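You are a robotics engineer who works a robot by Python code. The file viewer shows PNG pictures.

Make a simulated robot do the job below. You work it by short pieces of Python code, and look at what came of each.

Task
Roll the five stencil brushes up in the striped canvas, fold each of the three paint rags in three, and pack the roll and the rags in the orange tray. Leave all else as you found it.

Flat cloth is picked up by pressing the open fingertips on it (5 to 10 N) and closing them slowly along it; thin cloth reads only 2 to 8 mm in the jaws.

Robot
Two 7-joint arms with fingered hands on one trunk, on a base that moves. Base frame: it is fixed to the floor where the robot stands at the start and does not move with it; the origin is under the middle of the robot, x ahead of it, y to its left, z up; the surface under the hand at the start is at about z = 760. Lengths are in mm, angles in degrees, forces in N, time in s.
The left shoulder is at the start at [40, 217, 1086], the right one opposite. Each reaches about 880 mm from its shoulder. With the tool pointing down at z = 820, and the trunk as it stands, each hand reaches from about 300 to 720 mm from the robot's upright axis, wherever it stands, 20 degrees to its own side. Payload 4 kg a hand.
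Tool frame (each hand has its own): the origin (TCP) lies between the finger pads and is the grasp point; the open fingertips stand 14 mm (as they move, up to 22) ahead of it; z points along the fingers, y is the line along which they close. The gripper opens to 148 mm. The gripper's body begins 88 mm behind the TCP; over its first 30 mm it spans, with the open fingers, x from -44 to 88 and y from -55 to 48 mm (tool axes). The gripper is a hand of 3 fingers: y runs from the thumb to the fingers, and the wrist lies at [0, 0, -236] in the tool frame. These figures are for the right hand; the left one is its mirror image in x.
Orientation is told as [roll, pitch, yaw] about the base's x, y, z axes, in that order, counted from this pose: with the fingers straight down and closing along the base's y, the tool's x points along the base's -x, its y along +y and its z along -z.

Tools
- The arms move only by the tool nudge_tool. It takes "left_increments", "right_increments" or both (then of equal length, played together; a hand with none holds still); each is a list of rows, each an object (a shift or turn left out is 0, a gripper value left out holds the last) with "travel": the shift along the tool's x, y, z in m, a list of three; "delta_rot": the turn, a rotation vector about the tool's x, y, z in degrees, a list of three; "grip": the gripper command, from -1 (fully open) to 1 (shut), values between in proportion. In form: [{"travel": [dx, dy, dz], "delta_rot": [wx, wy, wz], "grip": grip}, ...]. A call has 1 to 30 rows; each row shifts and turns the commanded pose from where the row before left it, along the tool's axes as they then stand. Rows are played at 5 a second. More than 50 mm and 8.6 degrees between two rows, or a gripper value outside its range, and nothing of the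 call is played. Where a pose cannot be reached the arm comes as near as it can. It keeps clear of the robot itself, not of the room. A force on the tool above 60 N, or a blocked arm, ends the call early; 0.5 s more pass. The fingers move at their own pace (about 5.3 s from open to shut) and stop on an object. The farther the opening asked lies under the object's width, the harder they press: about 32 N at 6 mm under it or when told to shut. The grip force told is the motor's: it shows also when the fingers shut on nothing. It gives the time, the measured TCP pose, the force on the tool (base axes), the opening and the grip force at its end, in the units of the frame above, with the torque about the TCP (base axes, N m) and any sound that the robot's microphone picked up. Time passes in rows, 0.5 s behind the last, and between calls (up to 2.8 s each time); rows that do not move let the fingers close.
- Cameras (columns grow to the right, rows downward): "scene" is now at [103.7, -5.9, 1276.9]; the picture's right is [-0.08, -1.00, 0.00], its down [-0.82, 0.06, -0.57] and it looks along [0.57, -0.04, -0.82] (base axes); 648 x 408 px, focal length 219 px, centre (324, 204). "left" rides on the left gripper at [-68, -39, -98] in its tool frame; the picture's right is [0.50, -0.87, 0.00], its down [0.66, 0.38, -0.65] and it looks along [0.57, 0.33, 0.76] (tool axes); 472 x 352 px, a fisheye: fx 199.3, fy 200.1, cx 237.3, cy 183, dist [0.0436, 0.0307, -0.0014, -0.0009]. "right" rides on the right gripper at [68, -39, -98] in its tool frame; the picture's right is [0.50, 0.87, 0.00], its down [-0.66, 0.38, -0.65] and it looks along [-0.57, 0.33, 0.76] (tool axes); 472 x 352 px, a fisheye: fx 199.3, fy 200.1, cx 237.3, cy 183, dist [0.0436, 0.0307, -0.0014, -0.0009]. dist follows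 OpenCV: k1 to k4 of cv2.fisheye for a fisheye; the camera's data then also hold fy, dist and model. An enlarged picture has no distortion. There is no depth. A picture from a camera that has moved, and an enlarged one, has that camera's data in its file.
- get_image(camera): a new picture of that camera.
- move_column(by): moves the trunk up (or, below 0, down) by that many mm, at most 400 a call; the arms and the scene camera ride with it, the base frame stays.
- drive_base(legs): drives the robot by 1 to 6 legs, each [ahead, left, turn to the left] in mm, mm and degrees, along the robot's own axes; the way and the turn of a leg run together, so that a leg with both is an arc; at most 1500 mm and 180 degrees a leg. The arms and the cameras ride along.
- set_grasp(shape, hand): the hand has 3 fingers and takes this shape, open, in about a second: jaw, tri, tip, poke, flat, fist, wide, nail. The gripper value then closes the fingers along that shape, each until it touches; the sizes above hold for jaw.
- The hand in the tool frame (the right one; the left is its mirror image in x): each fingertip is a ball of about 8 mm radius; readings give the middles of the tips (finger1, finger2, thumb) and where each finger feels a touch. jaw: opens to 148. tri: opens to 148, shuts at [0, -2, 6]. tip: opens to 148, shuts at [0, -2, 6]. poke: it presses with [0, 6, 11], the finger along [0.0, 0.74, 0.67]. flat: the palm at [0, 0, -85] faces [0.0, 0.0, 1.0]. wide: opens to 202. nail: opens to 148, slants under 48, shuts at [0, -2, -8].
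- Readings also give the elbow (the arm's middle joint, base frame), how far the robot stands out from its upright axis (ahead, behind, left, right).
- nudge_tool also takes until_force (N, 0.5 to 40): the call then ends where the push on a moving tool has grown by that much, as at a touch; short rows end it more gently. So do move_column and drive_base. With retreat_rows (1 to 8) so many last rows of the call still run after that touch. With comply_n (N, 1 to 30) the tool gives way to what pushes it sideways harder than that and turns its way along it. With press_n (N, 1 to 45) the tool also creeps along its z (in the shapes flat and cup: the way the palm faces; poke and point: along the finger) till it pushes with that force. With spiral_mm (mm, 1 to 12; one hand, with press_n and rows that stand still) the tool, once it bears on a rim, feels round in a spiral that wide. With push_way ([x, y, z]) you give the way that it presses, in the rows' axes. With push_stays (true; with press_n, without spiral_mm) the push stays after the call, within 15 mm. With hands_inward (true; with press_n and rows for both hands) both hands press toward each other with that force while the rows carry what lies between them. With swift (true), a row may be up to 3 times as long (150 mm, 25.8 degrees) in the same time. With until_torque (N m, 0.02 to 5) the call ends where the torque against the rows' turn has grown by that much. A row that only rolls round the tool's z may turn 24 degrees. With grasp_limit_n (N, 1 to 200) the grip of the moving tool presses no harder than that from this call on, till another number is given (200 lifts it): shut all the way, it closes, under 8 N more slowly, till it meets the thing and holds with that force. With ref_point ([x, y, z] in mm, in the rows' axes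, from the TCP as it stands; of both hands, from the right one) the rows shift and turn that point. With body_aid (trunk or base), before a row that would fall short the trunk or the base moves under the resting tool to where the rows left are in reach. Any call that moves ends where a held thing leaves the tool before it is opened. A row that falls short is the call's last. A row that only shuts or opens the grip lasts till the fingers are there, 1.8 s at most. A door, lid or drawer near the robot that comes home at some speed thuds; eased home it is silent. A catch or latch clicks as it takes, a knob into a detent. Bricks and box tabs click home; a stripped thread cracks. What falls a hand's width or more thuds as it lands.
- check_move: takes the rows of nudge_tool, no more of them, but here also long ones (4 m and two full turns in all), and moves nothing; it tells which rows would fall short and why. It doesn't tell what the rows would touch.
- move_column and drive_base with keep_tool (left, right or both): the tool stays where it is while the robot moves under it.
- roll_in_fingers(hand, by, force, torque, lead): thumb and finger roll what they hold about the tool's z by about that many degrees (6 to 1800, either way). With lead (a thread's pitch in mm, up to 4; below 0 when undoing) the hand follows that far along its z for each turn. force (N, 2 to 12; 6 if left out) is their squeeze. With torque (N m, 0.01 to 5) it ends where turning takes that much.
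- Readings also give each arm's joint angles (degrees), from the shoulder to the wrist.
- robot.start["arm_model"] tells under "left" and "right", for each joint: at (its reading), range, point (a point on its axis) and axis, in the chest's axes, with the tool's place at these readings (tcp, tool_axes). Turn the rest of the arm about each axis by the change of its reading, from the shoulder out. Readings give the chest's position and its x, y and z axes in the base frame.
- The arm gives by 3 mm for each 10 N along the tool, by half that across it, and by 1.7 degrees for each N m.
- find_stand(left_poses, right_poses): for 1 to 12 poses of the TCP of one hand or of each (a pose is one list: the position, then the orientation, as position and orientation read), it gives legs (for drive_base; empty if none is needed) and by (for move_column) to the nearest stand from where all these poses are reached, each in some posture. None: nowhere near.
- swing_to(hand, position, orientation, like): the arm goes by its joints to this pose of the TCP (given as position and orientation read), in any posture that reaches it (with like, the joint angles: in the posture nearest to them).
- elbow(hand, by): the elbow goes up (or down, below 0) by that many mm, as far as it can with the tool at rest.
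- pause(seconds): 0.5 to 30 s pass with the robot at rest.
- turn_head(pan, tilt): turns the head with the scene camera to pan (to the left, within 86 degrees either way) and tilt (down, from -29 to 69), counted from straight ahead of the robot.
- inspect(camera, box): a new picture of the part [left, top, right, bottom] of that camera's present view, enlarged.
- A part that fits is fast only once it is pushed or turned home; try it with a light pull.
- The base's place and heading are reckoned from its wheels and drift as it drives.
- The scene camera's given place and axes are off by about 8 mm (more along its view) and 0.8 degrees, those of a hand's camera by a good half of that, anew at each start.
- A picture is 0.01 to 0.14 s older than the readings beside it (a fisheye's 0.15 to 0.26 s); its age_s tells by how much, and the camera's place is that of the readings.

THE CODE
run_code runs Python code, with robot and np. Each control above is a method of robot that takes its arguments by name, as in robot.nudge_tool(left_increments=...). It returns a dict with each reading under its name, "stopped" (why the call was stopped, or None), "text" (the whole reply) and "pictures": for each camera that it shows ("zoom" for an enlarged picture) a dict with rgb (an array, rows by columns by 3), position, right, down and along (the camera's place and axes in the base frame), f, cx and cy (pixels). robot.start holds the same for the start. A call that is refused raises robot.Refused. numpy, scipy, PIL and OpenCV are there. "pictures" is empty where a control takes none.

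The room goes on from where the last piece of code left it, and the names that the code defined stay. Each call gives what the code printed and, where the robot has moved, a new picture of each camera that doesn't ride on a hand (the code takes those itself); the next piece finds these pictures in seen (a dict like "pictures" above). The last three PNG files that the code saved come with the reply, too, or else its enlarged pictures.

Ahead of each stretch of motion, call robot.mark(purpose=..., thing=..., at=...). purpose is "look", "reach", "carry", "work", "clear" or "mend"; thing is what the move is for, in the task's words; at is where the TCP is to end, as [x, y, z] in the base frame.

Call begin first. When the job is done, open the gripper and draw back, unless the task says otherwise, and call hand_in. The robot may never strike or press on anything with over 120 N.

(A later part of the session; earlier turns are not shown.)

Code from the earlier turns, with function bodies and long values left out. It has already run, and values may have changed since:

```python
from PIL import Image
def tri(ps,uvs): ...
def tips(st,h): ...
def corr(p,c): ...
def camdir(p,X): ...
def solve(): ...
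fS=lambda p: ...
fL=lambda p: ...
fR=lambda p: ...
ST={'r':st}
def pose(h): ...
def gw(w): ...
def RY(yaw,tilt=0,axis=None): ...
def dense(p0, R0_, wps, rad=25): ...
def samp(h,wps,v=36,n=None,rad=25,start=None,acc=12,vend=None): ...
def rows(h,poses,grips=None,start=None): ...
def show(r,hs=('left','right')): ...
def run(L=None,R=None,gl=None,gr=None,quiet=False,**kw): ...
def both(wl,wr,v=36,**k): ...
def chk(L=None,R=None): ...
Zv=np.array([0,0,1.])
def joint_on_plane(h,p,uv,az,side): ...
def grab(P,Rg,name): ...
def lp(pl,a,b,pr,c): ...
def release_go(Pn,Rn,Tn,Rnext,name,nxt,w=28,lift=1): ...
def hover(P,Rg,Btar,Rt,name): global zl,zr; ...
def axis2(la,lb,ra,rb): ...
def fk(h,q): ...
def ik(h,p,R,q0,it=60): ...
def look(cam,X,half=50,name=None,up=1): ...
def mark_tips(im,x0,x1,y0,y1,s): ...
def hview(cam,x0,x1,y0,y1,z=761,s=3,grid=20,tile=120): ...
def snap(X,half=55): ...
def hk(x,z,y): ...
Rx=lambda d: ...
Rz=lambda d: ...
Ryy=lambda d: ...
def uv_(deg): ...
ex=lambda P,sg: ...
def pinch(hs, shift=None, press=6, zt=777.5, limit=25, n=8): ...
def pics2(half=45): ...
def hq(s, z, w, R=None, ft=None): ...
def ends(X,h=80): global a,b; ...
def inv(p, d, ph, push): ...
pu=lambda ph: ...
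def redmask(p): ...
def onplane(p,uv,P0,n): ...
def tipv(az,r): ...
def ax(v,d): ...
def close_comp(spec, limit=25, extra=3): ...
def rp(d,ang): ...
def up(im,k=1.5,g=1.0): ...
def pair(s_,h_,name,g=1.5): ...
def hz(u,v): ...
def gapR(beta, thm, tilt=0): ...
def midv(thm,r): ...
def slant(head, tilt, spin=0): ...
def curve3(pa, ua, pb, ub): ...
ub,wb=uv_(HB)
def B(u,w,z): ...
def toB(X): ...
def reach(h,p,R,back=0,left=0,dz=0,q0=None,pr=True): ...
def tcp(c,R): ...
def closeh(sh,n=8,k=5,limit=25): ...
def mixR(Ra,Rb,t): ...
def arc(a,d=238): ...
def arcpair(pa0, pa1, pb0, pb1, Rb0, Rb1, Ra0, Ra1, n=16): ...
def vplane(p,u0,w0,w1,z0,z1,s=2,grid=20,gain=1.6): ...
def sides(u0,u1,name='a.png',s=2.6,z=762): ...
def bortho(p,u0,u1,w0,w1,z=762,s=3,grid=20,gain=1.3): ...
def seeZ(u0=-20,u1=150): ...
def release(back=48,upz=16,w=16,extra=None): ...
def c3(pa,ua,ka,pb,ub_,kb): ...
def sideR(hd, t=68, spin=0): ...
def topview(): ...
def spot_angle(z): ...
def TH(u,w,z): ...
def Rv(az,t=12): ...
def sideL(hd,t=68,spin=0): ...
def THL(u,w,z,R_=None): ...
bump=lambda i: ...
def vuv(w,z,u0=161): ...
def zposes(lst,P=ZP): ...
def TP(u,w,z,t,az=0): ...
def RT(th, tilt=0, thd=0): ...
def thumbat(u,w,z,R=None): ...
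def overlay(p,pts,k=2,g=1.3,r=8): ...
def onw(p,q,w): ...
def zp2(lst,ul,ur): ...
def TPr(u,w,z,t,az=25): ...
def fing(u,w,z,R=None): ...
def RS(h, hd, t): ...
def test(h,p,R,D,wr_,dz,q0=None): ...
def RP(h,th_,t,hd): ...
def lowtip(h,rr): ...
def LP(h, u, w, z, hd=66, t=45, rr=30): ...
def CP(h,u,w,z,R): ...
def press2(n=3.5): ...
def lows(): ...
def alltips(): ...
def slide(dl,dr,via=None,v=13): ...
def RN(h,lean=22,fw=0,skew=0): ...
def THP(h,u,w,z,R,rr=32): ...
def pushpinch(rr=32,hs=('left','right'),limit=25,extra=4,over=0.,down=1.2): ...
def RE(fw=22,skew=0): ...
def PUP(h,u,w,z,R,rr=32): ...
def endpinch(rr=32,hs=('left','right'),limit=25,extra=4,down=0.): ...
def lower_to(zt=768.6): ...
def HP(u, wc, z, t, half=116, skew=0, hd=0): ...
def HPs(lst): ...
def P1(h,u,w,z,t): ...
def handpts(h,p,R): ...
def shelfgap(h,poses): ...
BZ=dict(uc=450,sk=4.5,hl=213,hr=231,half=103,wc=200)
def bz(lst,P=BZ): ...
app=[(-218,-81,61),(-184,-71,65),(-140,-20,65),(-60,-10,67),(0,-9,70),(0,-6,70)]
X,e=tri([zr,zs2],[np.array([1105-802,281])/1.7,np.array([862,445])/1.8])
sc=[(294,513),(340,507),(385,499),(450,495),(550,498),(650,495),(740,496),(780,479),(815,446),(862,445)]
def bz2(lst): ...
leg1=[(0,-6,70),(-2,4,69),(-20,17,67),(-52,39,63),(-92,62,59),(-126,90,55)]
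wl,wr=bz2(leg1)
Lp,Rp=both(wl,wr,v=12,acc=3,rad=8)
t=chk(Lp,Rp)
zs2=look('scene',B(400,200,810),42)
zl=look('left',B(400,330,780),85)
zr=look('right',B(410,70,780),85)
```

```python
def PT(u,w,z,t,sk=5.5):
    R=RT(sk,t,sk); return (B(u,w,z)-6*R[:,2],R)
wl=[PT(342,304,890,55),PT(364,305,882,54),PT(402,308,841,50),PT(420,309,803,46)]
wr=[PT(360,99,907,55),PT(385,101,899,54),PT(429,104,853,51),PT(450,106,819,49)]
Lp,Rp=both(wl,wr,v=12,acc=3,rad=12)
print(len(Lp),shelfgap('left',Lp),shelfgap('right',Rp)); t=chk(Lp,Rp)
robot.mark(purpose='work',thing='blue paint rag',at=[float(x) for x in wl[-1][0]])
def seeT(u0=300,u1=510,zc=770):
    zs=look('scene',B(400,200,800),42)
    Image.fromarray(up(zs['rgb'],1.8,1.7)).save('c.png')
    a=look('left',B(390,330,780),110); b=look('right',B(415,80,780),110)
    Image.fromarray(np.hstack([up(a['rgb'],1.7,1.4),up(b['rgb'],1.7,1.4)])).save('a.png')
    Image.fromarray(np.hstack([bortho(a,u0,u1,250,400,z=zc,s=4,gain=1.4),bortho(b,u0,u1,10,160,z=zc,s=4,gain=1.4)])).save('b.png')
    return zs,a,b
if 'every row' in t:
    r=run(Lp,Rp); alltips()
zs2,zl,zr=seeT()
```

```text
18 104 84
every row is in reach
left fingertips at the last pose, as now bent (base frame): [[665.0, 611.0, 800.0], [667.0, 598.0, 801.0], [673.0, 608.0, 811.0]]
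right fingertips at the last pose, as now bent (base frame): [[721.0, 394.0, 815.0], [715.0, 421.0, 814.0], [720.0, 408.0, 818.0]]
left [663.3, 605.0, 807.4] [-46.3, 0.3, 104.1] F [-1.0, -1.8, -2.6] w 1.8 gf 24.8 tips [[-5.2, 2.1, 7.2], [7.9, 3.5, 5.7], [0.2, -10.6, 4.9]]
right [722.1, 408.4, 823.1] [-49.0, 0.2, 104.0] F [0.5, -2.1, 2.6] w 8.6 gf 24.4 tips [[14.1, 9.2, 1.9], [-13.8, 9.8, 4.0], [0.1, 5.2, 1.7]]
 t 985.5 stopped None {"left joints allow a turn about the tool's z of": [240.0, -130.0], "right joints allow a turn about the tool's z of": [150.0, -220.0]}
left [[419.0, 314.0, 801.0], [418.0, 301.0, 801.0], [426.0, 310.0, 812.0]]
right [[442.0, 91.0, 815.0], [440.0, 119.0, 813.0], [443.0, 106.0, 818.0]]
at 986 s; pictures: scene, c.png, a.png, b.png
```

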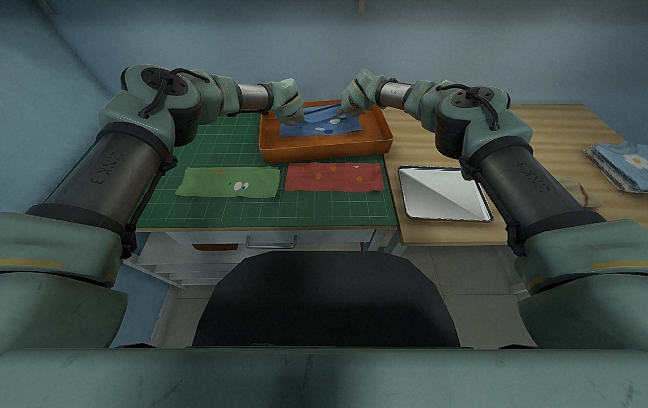

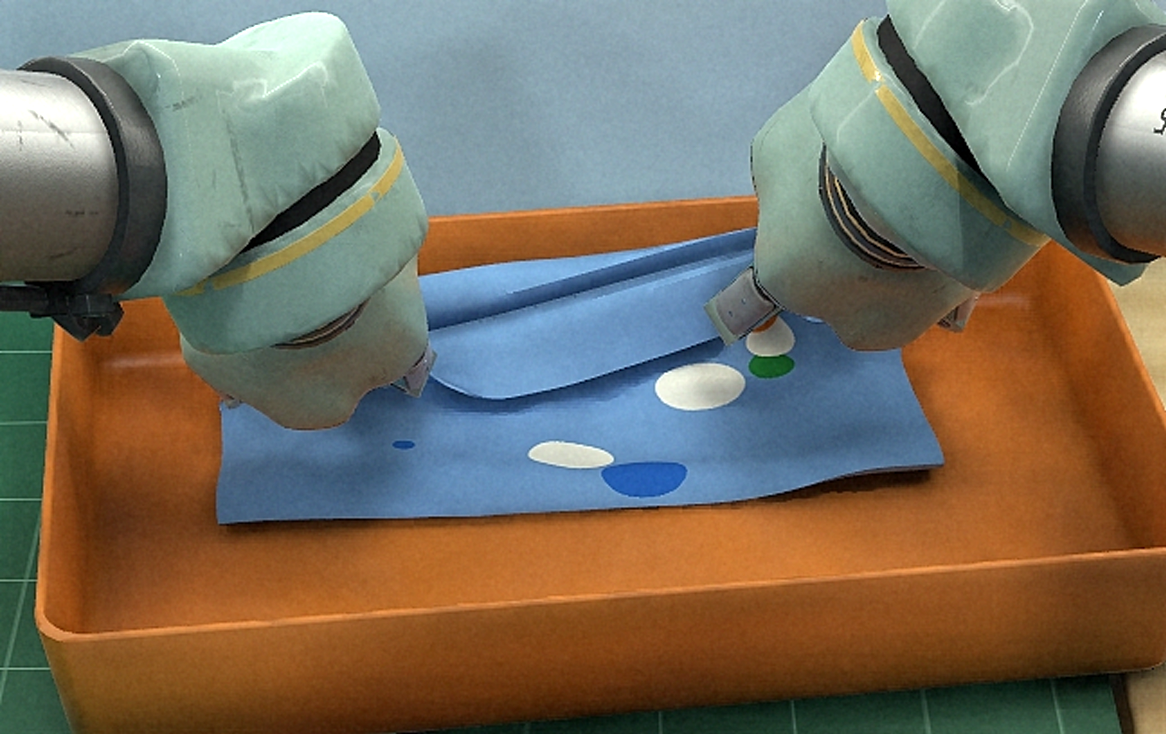

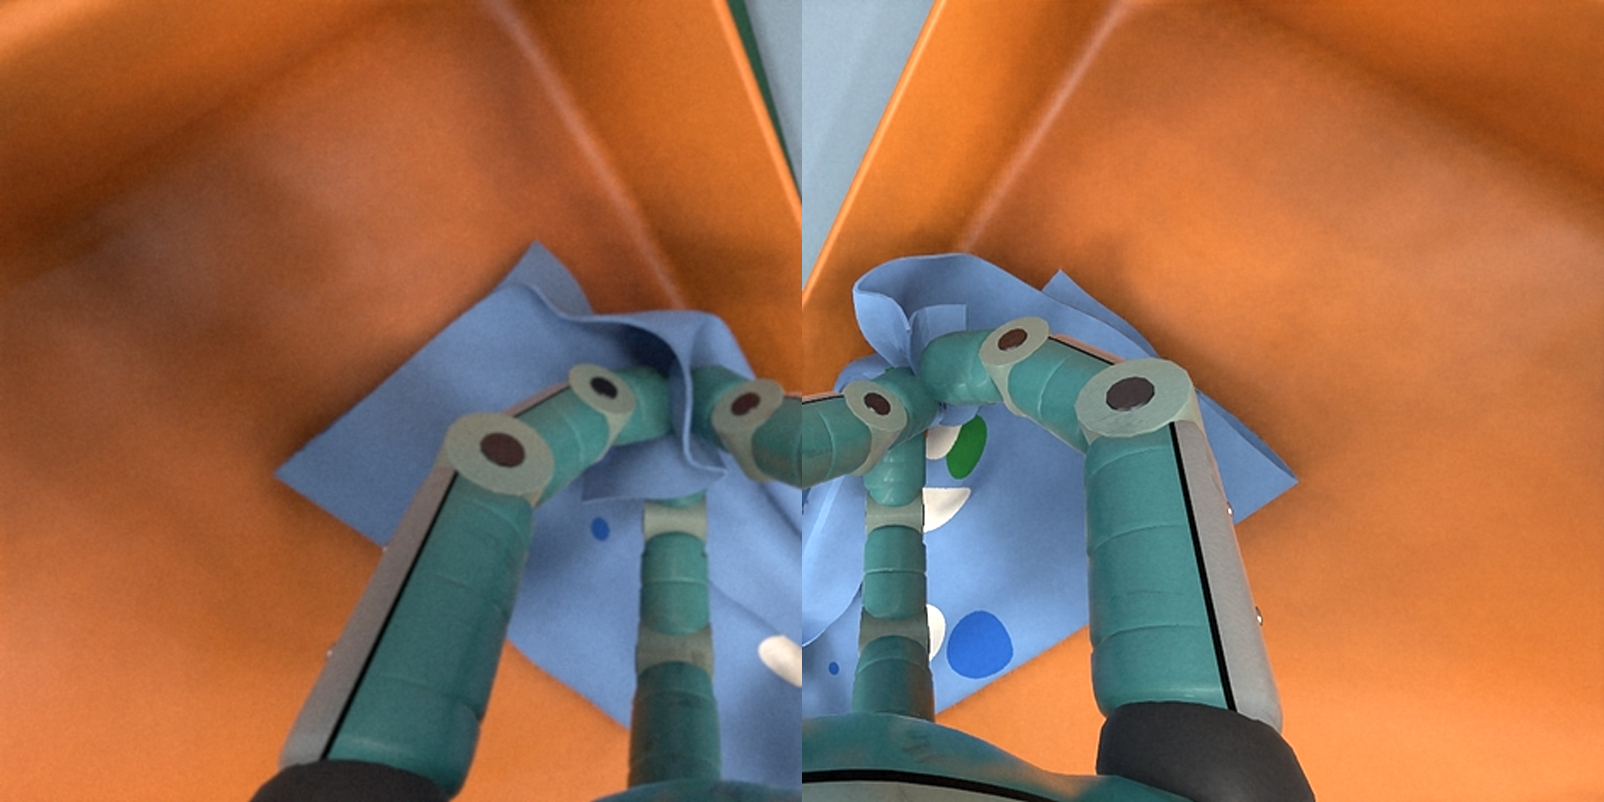

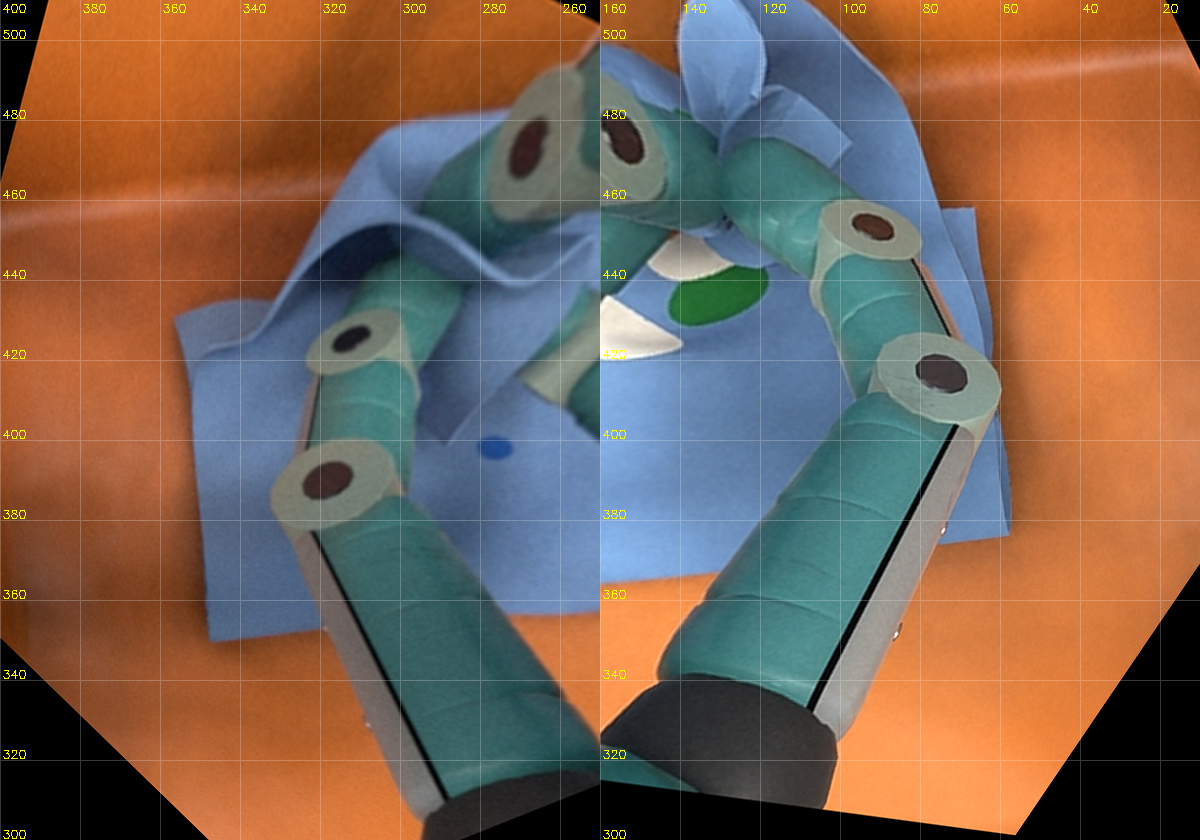

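```python
wl=[PT(419,310,794,45),PT(410,310,786,44)]
wr=[PT(444,105,803,47),PT(424,103,786,44)]
Lp,Rp=both(wl,wr,v=7,acc=3,rad=8)
robot.mark(purpose='work',thing='blue paint rag',at=[float(x) for x in wl[-1][0]])
t=chk(Lp,Rp)
if 'every row' in t:
    r=run(Lp,Rp); alltips()
zs2,zl,zr=seeT()
```

```text
every row is in reach
left fingertips at the last pose, as now bent (base frame): [[655.0, 610.0, 783.0], [657.0, 597.0, 784.0], [663.0, 607.0, 794.0]]
right fingertips at the last pose, as now bent (base frame): [[696.0, 387.0, 782.0], [690.0, 414.0, 782.0], [695.0, 401.0, 785.0]]
left [653.2, 604.5, 790.4] [-43.5, 0.1, 103.7] F [-0.6, -1.5, -2.3] w 1.8 gf 25.1 tips [[-5.2, 2.1, 7.2], [7.9, 3.5, 5.7], [0.2, -10.6, 4.9]]
right [697.2, 401.1, 790.4] [-44.0, 0.1, 104.0] F [0.4, -1.9, 2.3] w 8.6 gf 25.6 tips [[14.1, 9.2, 1.9], [-13.8, 9.8, 4.0], [0.1, 5.2, 1.7]]
 t 987.8 stopped None {"left joints allow a turn about the tool's z of": [240.0, -130.0], "right joints allow a turn about the tool's z of": [150.0, -220.0]}
left [[408.0, 315.0, 784.0], [408.0, 302.0, 784.0], [417.0, 311.0, 794.0]]
right [[416.0, 88.0, 783.0], [414.0, 116.0, 781.0], [417.0, 102.0, 786.0]]
at 988 s; pictures: scene, c.png, a.png, b.png
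```

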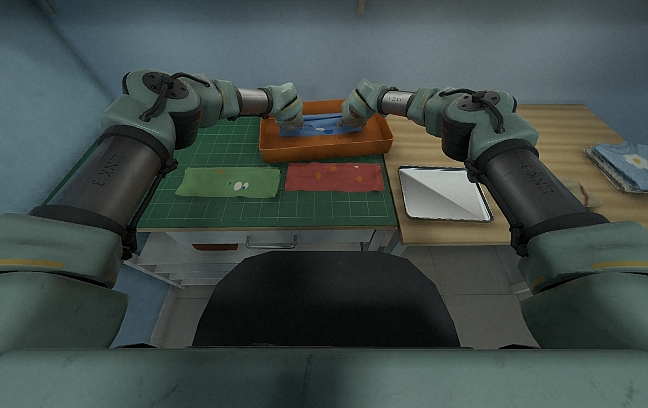

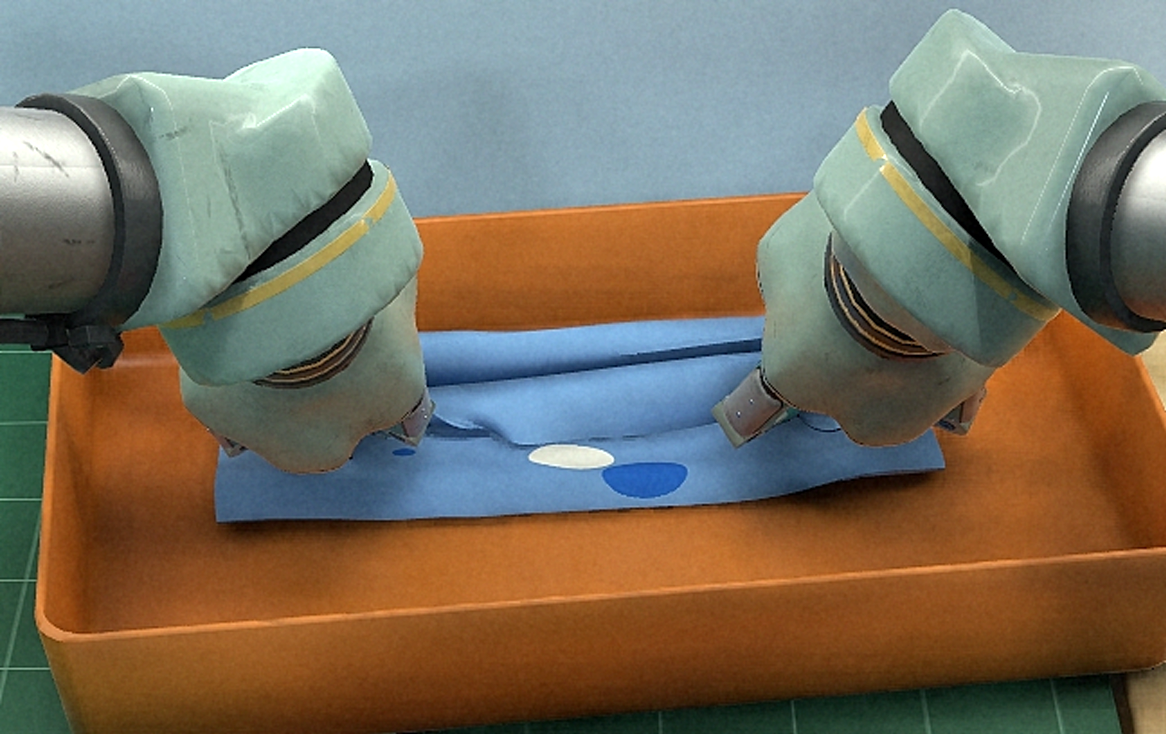

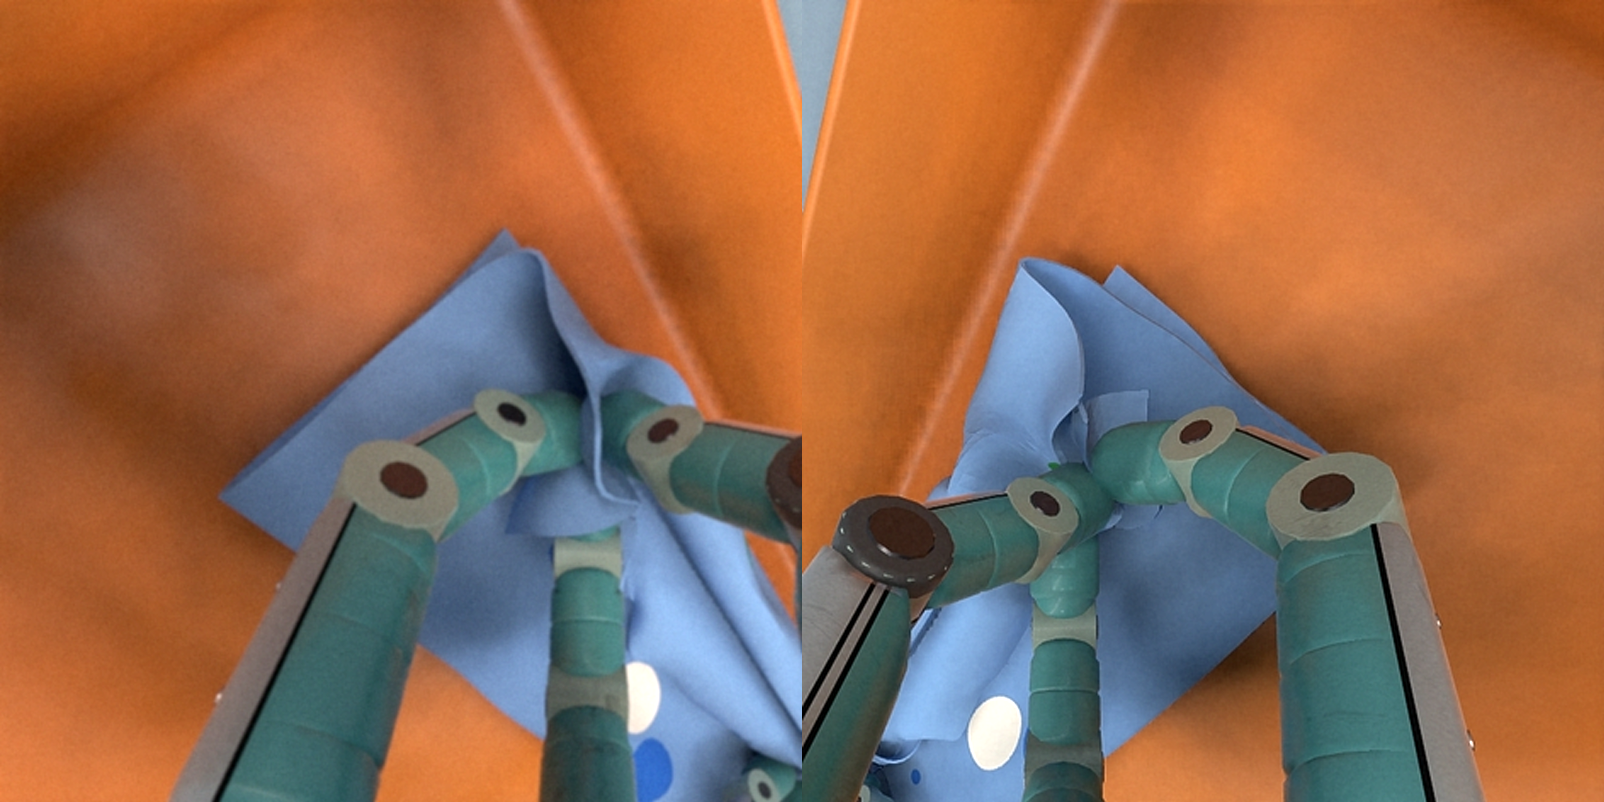

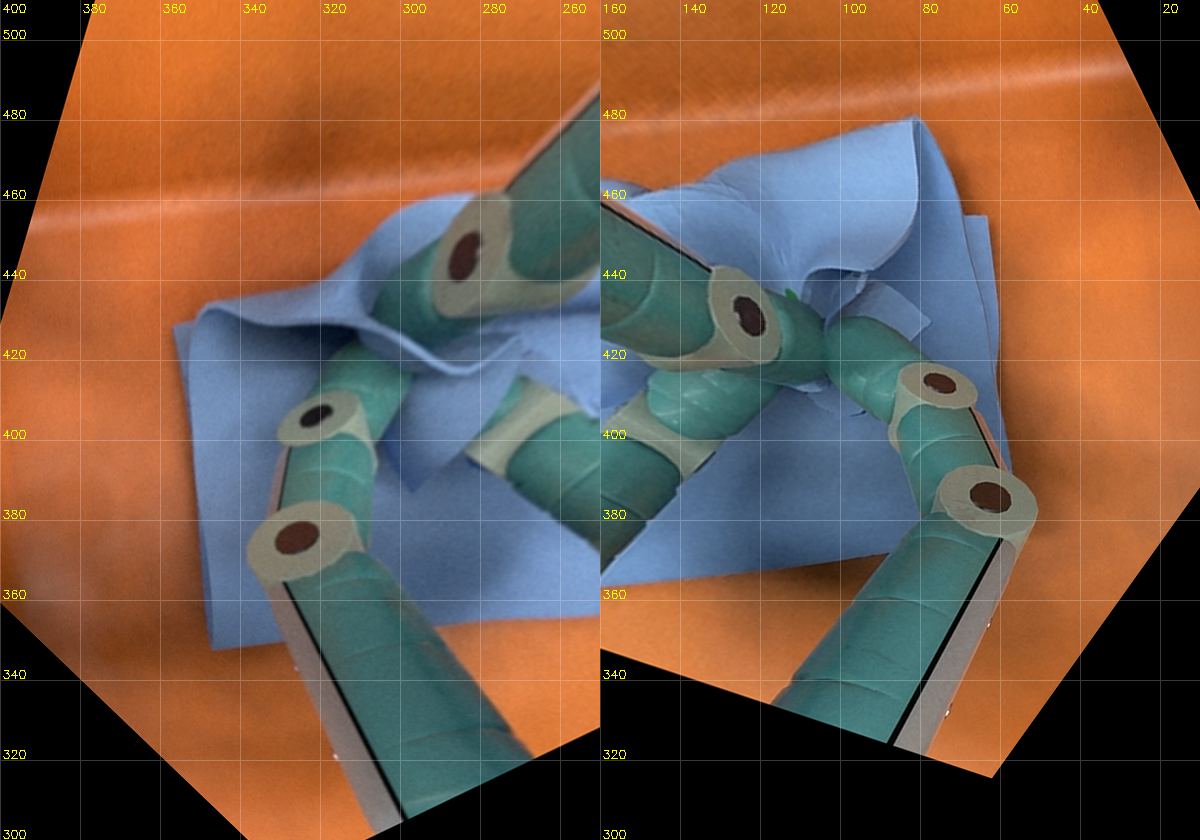

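```python
pL,RL=pose('left'); pR,RR=pose('right')
robot.mark(purpose='clear',thing='blue paint rag',at=[float(x) for x in pL-60*ub+50*Zv])
L0=[(pL+(Zv*4+wb*3-ub*3)*(i+1)/5,RL) for i in range(5)]
R0=[(pR+(Zv*2.0-wb*9-ub*3)*(i+1)/5,RR) for i in range(5)]
wl=[(L0[-1][0]-ub*30+wb*6+Zv*1,RL),(L0[-1][0]-ub*48+wb*8+Zv*22,RL),(L0[-1][0]-ub*55+wb*8+Zv*58,RL)]
wr=[(R0[-1][0]-ub*26-wb*6-Zv*1,RR),(R0[-1][0]-ub*34-wb*6+Zv*22,RR),(R0[-1][0]-ub*45-wb*4+Zv*58,RR)]
n=max(len(samp('left',wl,v=9,acc=3,rad=6,start=L0[-1])),len(samp('right',wr,v=9,acc=3,rad=6,start=R0[-1])))
Lp=L0+samp('left',wl,v=9,acc=3,rad=6,start=L0[-1],n=n); Rp=R0+samp('right',wr,v=9,acc=3,rad=6,start=R0[-1],n=n)
def rimgap(h,poses):
    # least distance of the hand from the near rim line of the tray
    g=1e9
    for p,R in poses:
        X=handpts(h,p,R); ur=253-(X[:,1]-195)*0.11
        d=np.hypot(X[:,0]-ur,np.maximum(X[:,2]-831,0)); g=min(g,d.min())
    return round(g)
print(rimgap('left',Lp),rimgap('right',Rp)); t=chk(Lp,Rp)
if 'every row' in t:
    r=run(Lp,Rp,gl=gw(26),gr=gw(32)); alltips()
zs2,zl,zr=seeT()
```

```text
23 18
every row is in reach
left fingertips at the last pose, as now bent (base frame): [[595.0, 612.0, 845.0], [598.0, 599.0, 846.0], [604.0, 609.0, 856.0]]
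right fingertips at the last pose, as now bent (base frame): [[650.0, 367.0, 842.0], [644.0, 394.0, 841.0], [650.0, 381.0, 845.0]]
left [593.5, 606.7, 851.8] [-43.5, 0.1, 103.7] F [-1.6, -1.9, -3.2] w 26.8 gf 0.0 tips [[-17.1, 10.2, 6.3], [19.2, 11.4, 5.8], [-0.2, -21.9, 6.2]]
right [652.4, 381.2, 849.8] [-44.0, 0.1, 103.9] F [0.6, -2.4, 1.7] w 32.8 gf 0.1 tips [[20.7, 11.8, 6.0], [-21.3, 11.4, 6.5], [1.1, -23.9, 6.3]]
 t 992.9 stopped None {"left joints allow a turn about the tool's z of": [260.0, -120.0], "right joints allow a turn about the tool's z of": [150.0, -250.0]}
left [[342.0, 337.0, 840.0], [344.0, 301.0, 840.0], [367.0, 323.0, 862.0]]
right [[370.0, 68.0, 837.0], [367.0, 110.0, 837.0], [394.0, 90.0, 862.0]]
at 993 s; pictures: scene, c.png, a.png, b.png
```

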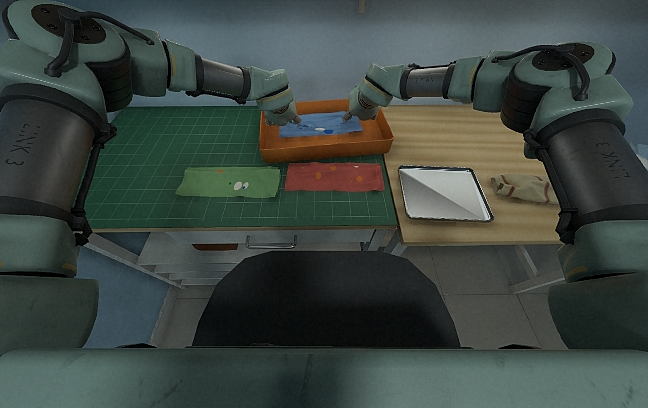

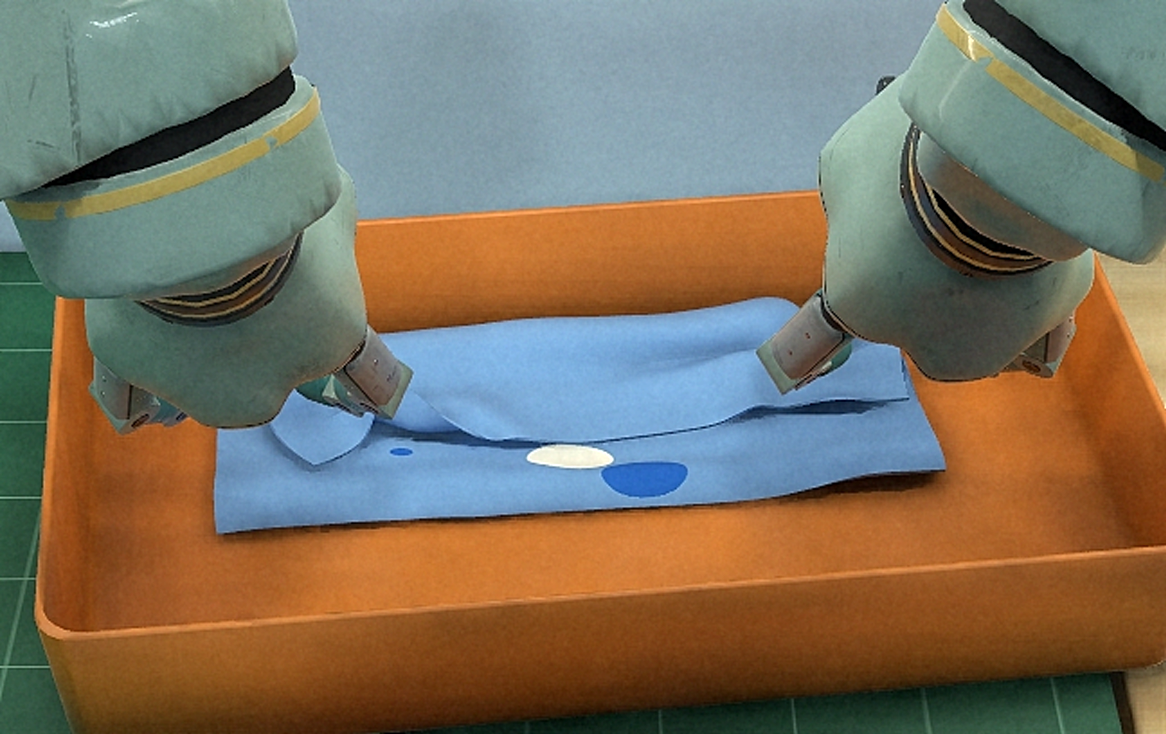

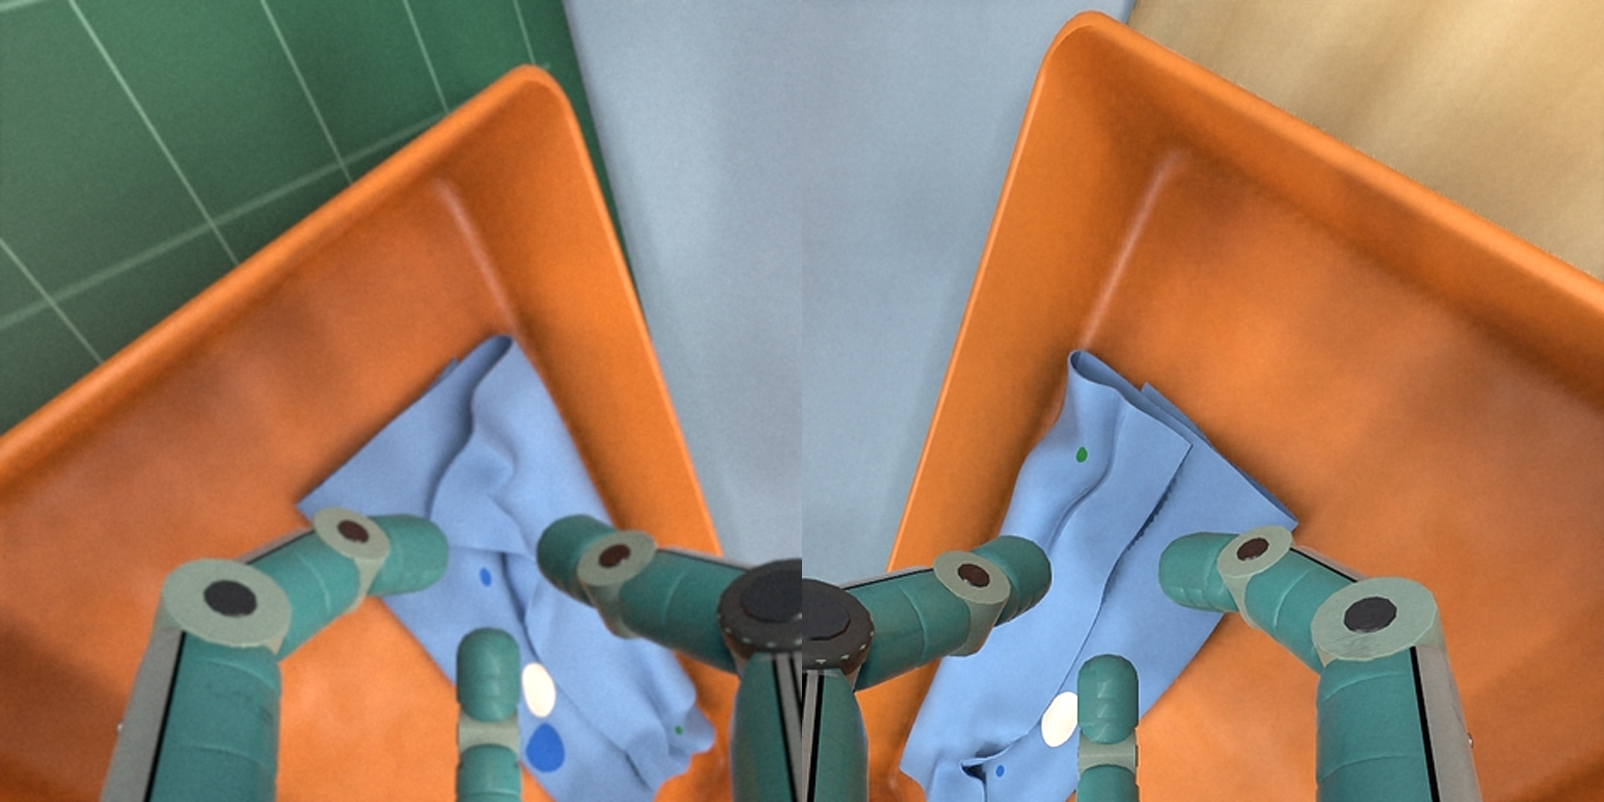

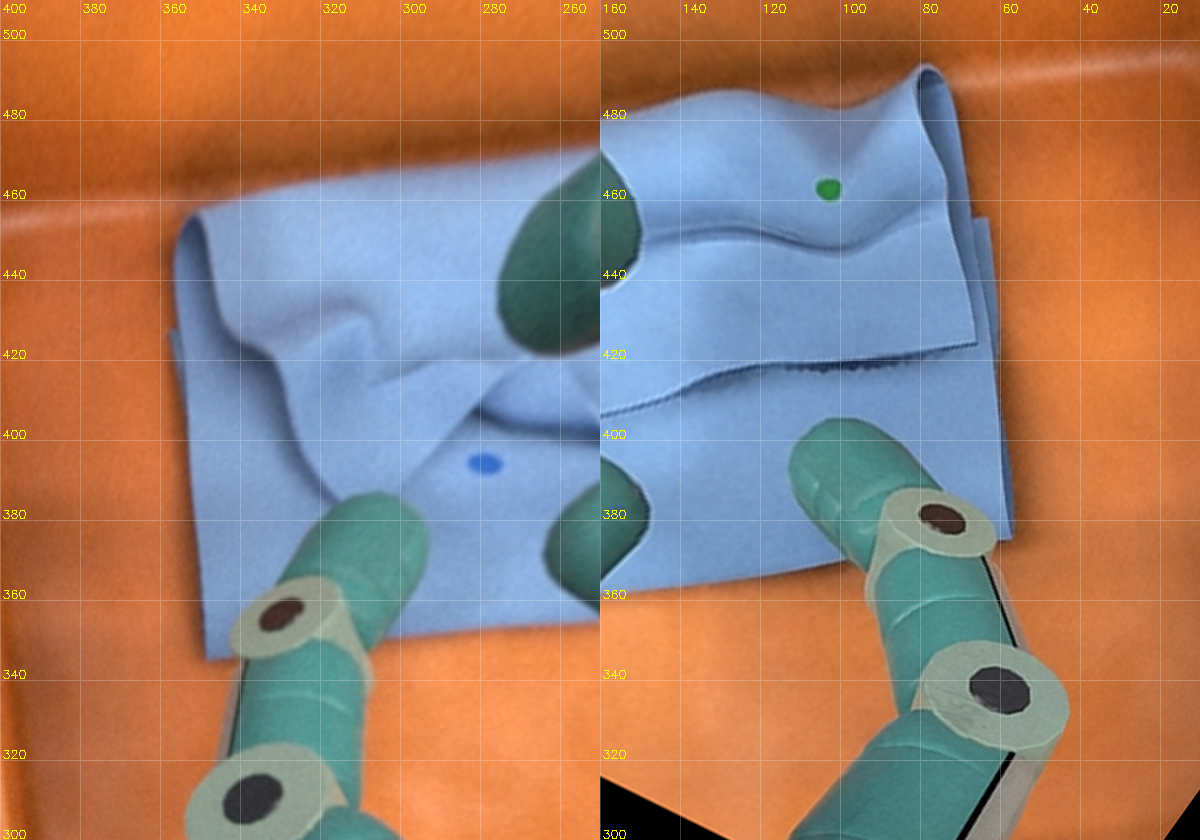

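```python
TC=np.array([367,194.5]); ta=np.radians(6.3); TU=np.array([np.cos(ta),np.sin(ta)]); TW=np.array([-np.sin(ta),np.cos(ta)])
def toT(X):
    X=np.atleast_2d(X); d=X[:,:2]-TC; return np.c_[d@TU,d@TW,X[:,2]]
def traygap(h,poses,pr=False):
    g=1e9
    for p,R in poses:
        X=toT(handpts(h,p,R)); ins=np.minimum(114-abs(X[:,0]),203-abs(X[:,1]))
        d=np.where(X[:,2]>831,np.hypot(np.maximum(np.abs(ins+3)-3,0),X[:,2]-831),ins)
        if d.min()<g: g=d.min(); w_=(d.argmin(),X[d.argmin()].round())
    return (round(g),w_) if pr else round(g)
RLs=RT(48,38,22); RRs=RT(4,44,4)
tL=np.array(ST['r']['left_fingertips'][0]); tR=np.array(ST['r']['right_fingertips'][0])
def FL(u,w,z): return (B(u,w,z)-RLs@tL,RLs)
def FR(u,w,z): return (B(u,w,z)-RRs@tR,RRs)
wl=[FL(385,318,812),FL(394,313,795),FL(394,313,780)]; wr=[FR(420,80,815),FR(436,84,797),FR(436,84,781)]
Lp,Rp=both(wl,wr,v=12,acc=4,rad=10)
print(traygap('left',Lp,1),traygap('right',Rp,1),traygap('left',[FL(352,342,776)],1),traygap('right',[FR(386,74,776)],1))
print([toB(FL(394,313,776)[0]+RLs@np.array(x)).round() for x in ST['r']['left_fingertips']])
t=chk(Lp,Rp)
robot.mark(purpose='reach',thing='blue paint rag',at=[float(x) for x in wl[-1][0]])
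if 'every row' in t and traygap('left',Lp)>3 and traygap('right',Rp)>3:
    r=run(Lp,Rp); alltips()
    zs2,zl,zr=seeT()
```

```text
(33, (np.int64(10), array([-60., 183., 857.]))) (35, (np.int64(1), array([ 80., -98., 839.]))) (15, (np.int64(75), array([-81., 206., 846.]))) (19, (np.int64(27), array([-95., -97., 826.])))
[array([394., 313., 776.]), array([417., 287., 786.]), array([421., 323., 798.])]
every row is in reach
left fingertips at the last pose, as now bent (base frame): [[641.0, 607.0, 781.0], [669.0, 584.0, 790.0], [667.0, 620.0, 804.0]]
right fingertips at the last pose, as now bent (base frame): [[715.0, 386.0, 781.0], [706.0, 427.0, 781.0], [736.0, 411.0, 806.0]]
left [654.8, 602.0, 796.7] [-35.5, 15.3, 141.3] F [-1.3, -1.7, -2.2] w 26.8 gf 0.0 tips [[-17.1, 10.2, 6.3], [19.2, 11.4, 5.8], [-0.2, -21.9, 6.2]]
right [714.2, 406.0, 793.5] [-43.7, 0.0, 102.5] F [1.2, -2.0, 3.0] w 32.8 gf 0.2 tips [[20.7, 11.8, 6.0], [-21.3, 11.4, 6.5], [1.1, -23.9, 6.3]]
 t 998.9 stopped None {"left joints allow a turn about the tool's z of": [250.0, -100.0], "right joints allow a turn about the tool's z of": [150.0, -210.0]}
left [[394.0, 314.0, 782.0], [417.0, 287.0, 791.0], [421.0, 323.0, 804.0]]
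right [[434.0, 84.0, 781.0], [432.0, 126.0, 781.0], [459.0, 105.0, 805.0]]
at 999 s; pictures: scene, c.png, a.png, b.png
```

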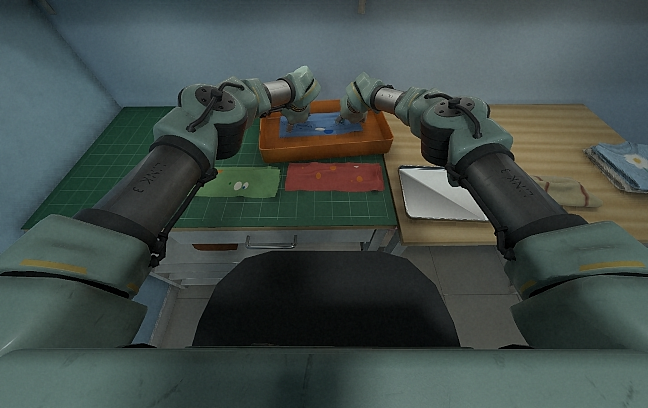

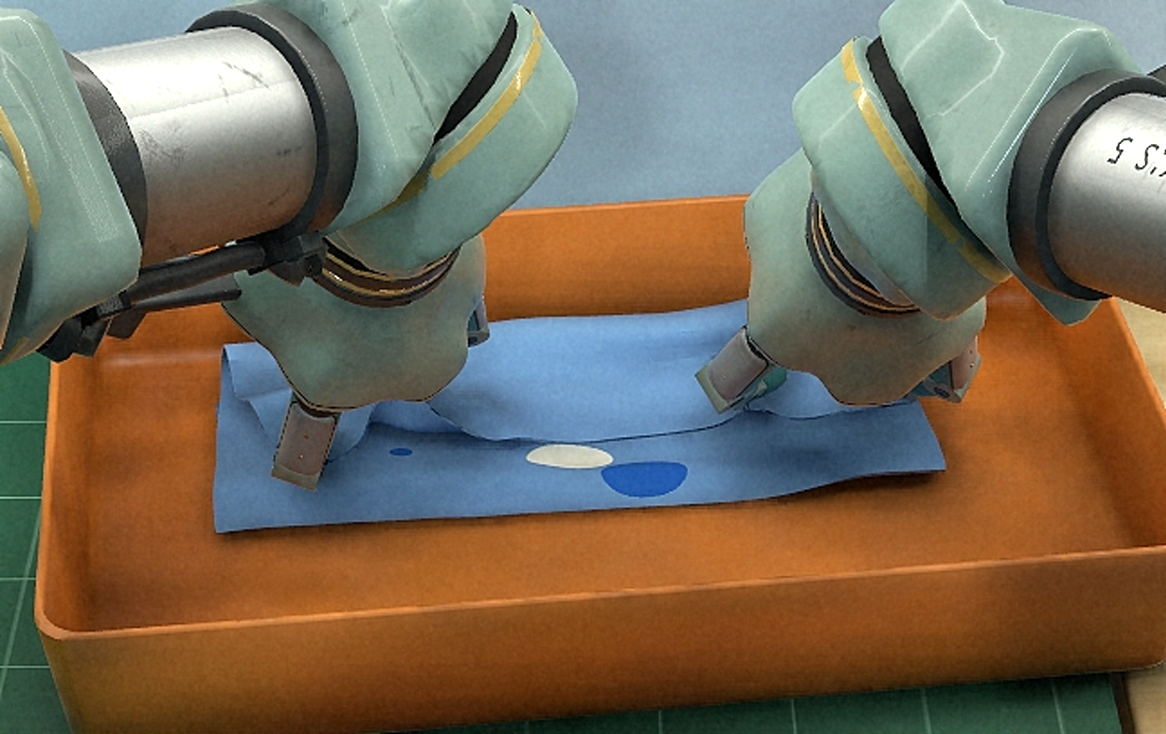

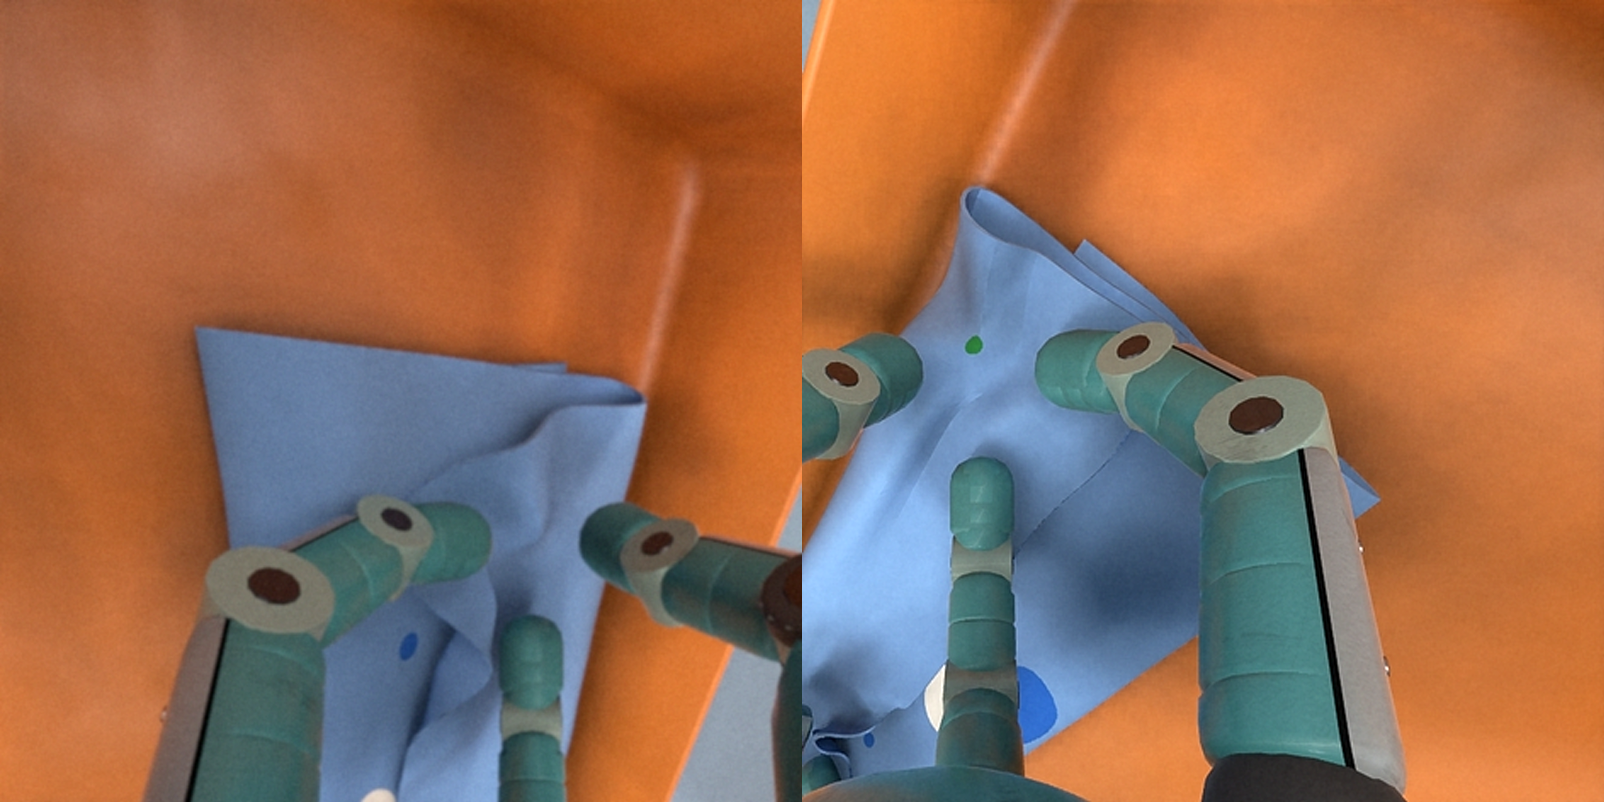

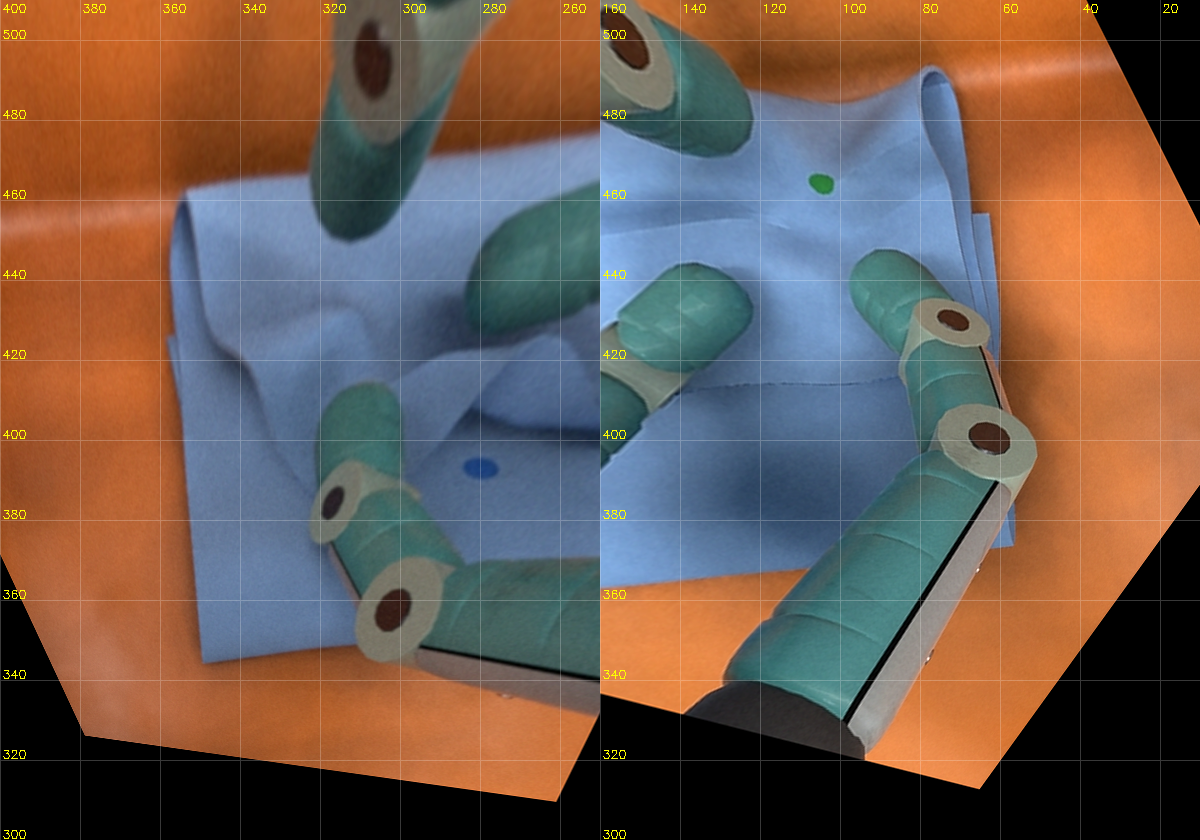

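```python
pL,RL=pose('left'); pR,RR=pose('right')
robot.mark(purpose='work',thing='blue paint rag',at=[float(x) for x in pL-42*ub+29*wb-5*Zv])
wl=[(pL-5.2*Zv,RL),(pL-5.2*Zv-20*ub+16*wb,RL)]; wr=[(pR-4.4*Zv,RR),(pR-4.4*Zv-20*ub-5*wb,RR)]
Lp,Rp=both(wl,wr,v=4.5,acc=2,rad=1.5)
r=run(Lp,Rp); alltips()
zs2,zl,zr=seeT()
```

```text
left [632.7, 614.2, 791.0] [-35.5, 15.2, 141.2] F [-1.2, -2.3, 0.0] w 26.8 gf 0.1 tips [[-17.1, 10.2, 6.3], [19.2, 11.4, 5.8], [-0.2, -21.9, 6.2]]
right [695.1, 399.3, 789.2] [-43.7, 0.0, 102.5] F [0.3, -2.5, 2.6] w 32.8 gf 0.1 tips [[20.7, 11.8, 6.0], [-21.3, 11.4, 6.5], [1.1, -23.9, 6.3]]
 t 1002.1 stopped None {"left joints allow a turn about the tool's z of": [260.0, -100.0], "right joints allow a turn about the tool's z of": [150.0, -220.0]}
left [[374.0, 329.0, 776.0], [397.0, 303.0, 785.0], [401.0, 339.0, 798.0]]
right [[414.0, 80.0, 777.0], [412.0, 122.0, 777.0], [439.0, 101.0, 801.0]]
at 1002 s; pictures: scene, c.png, a.png, b.png
```

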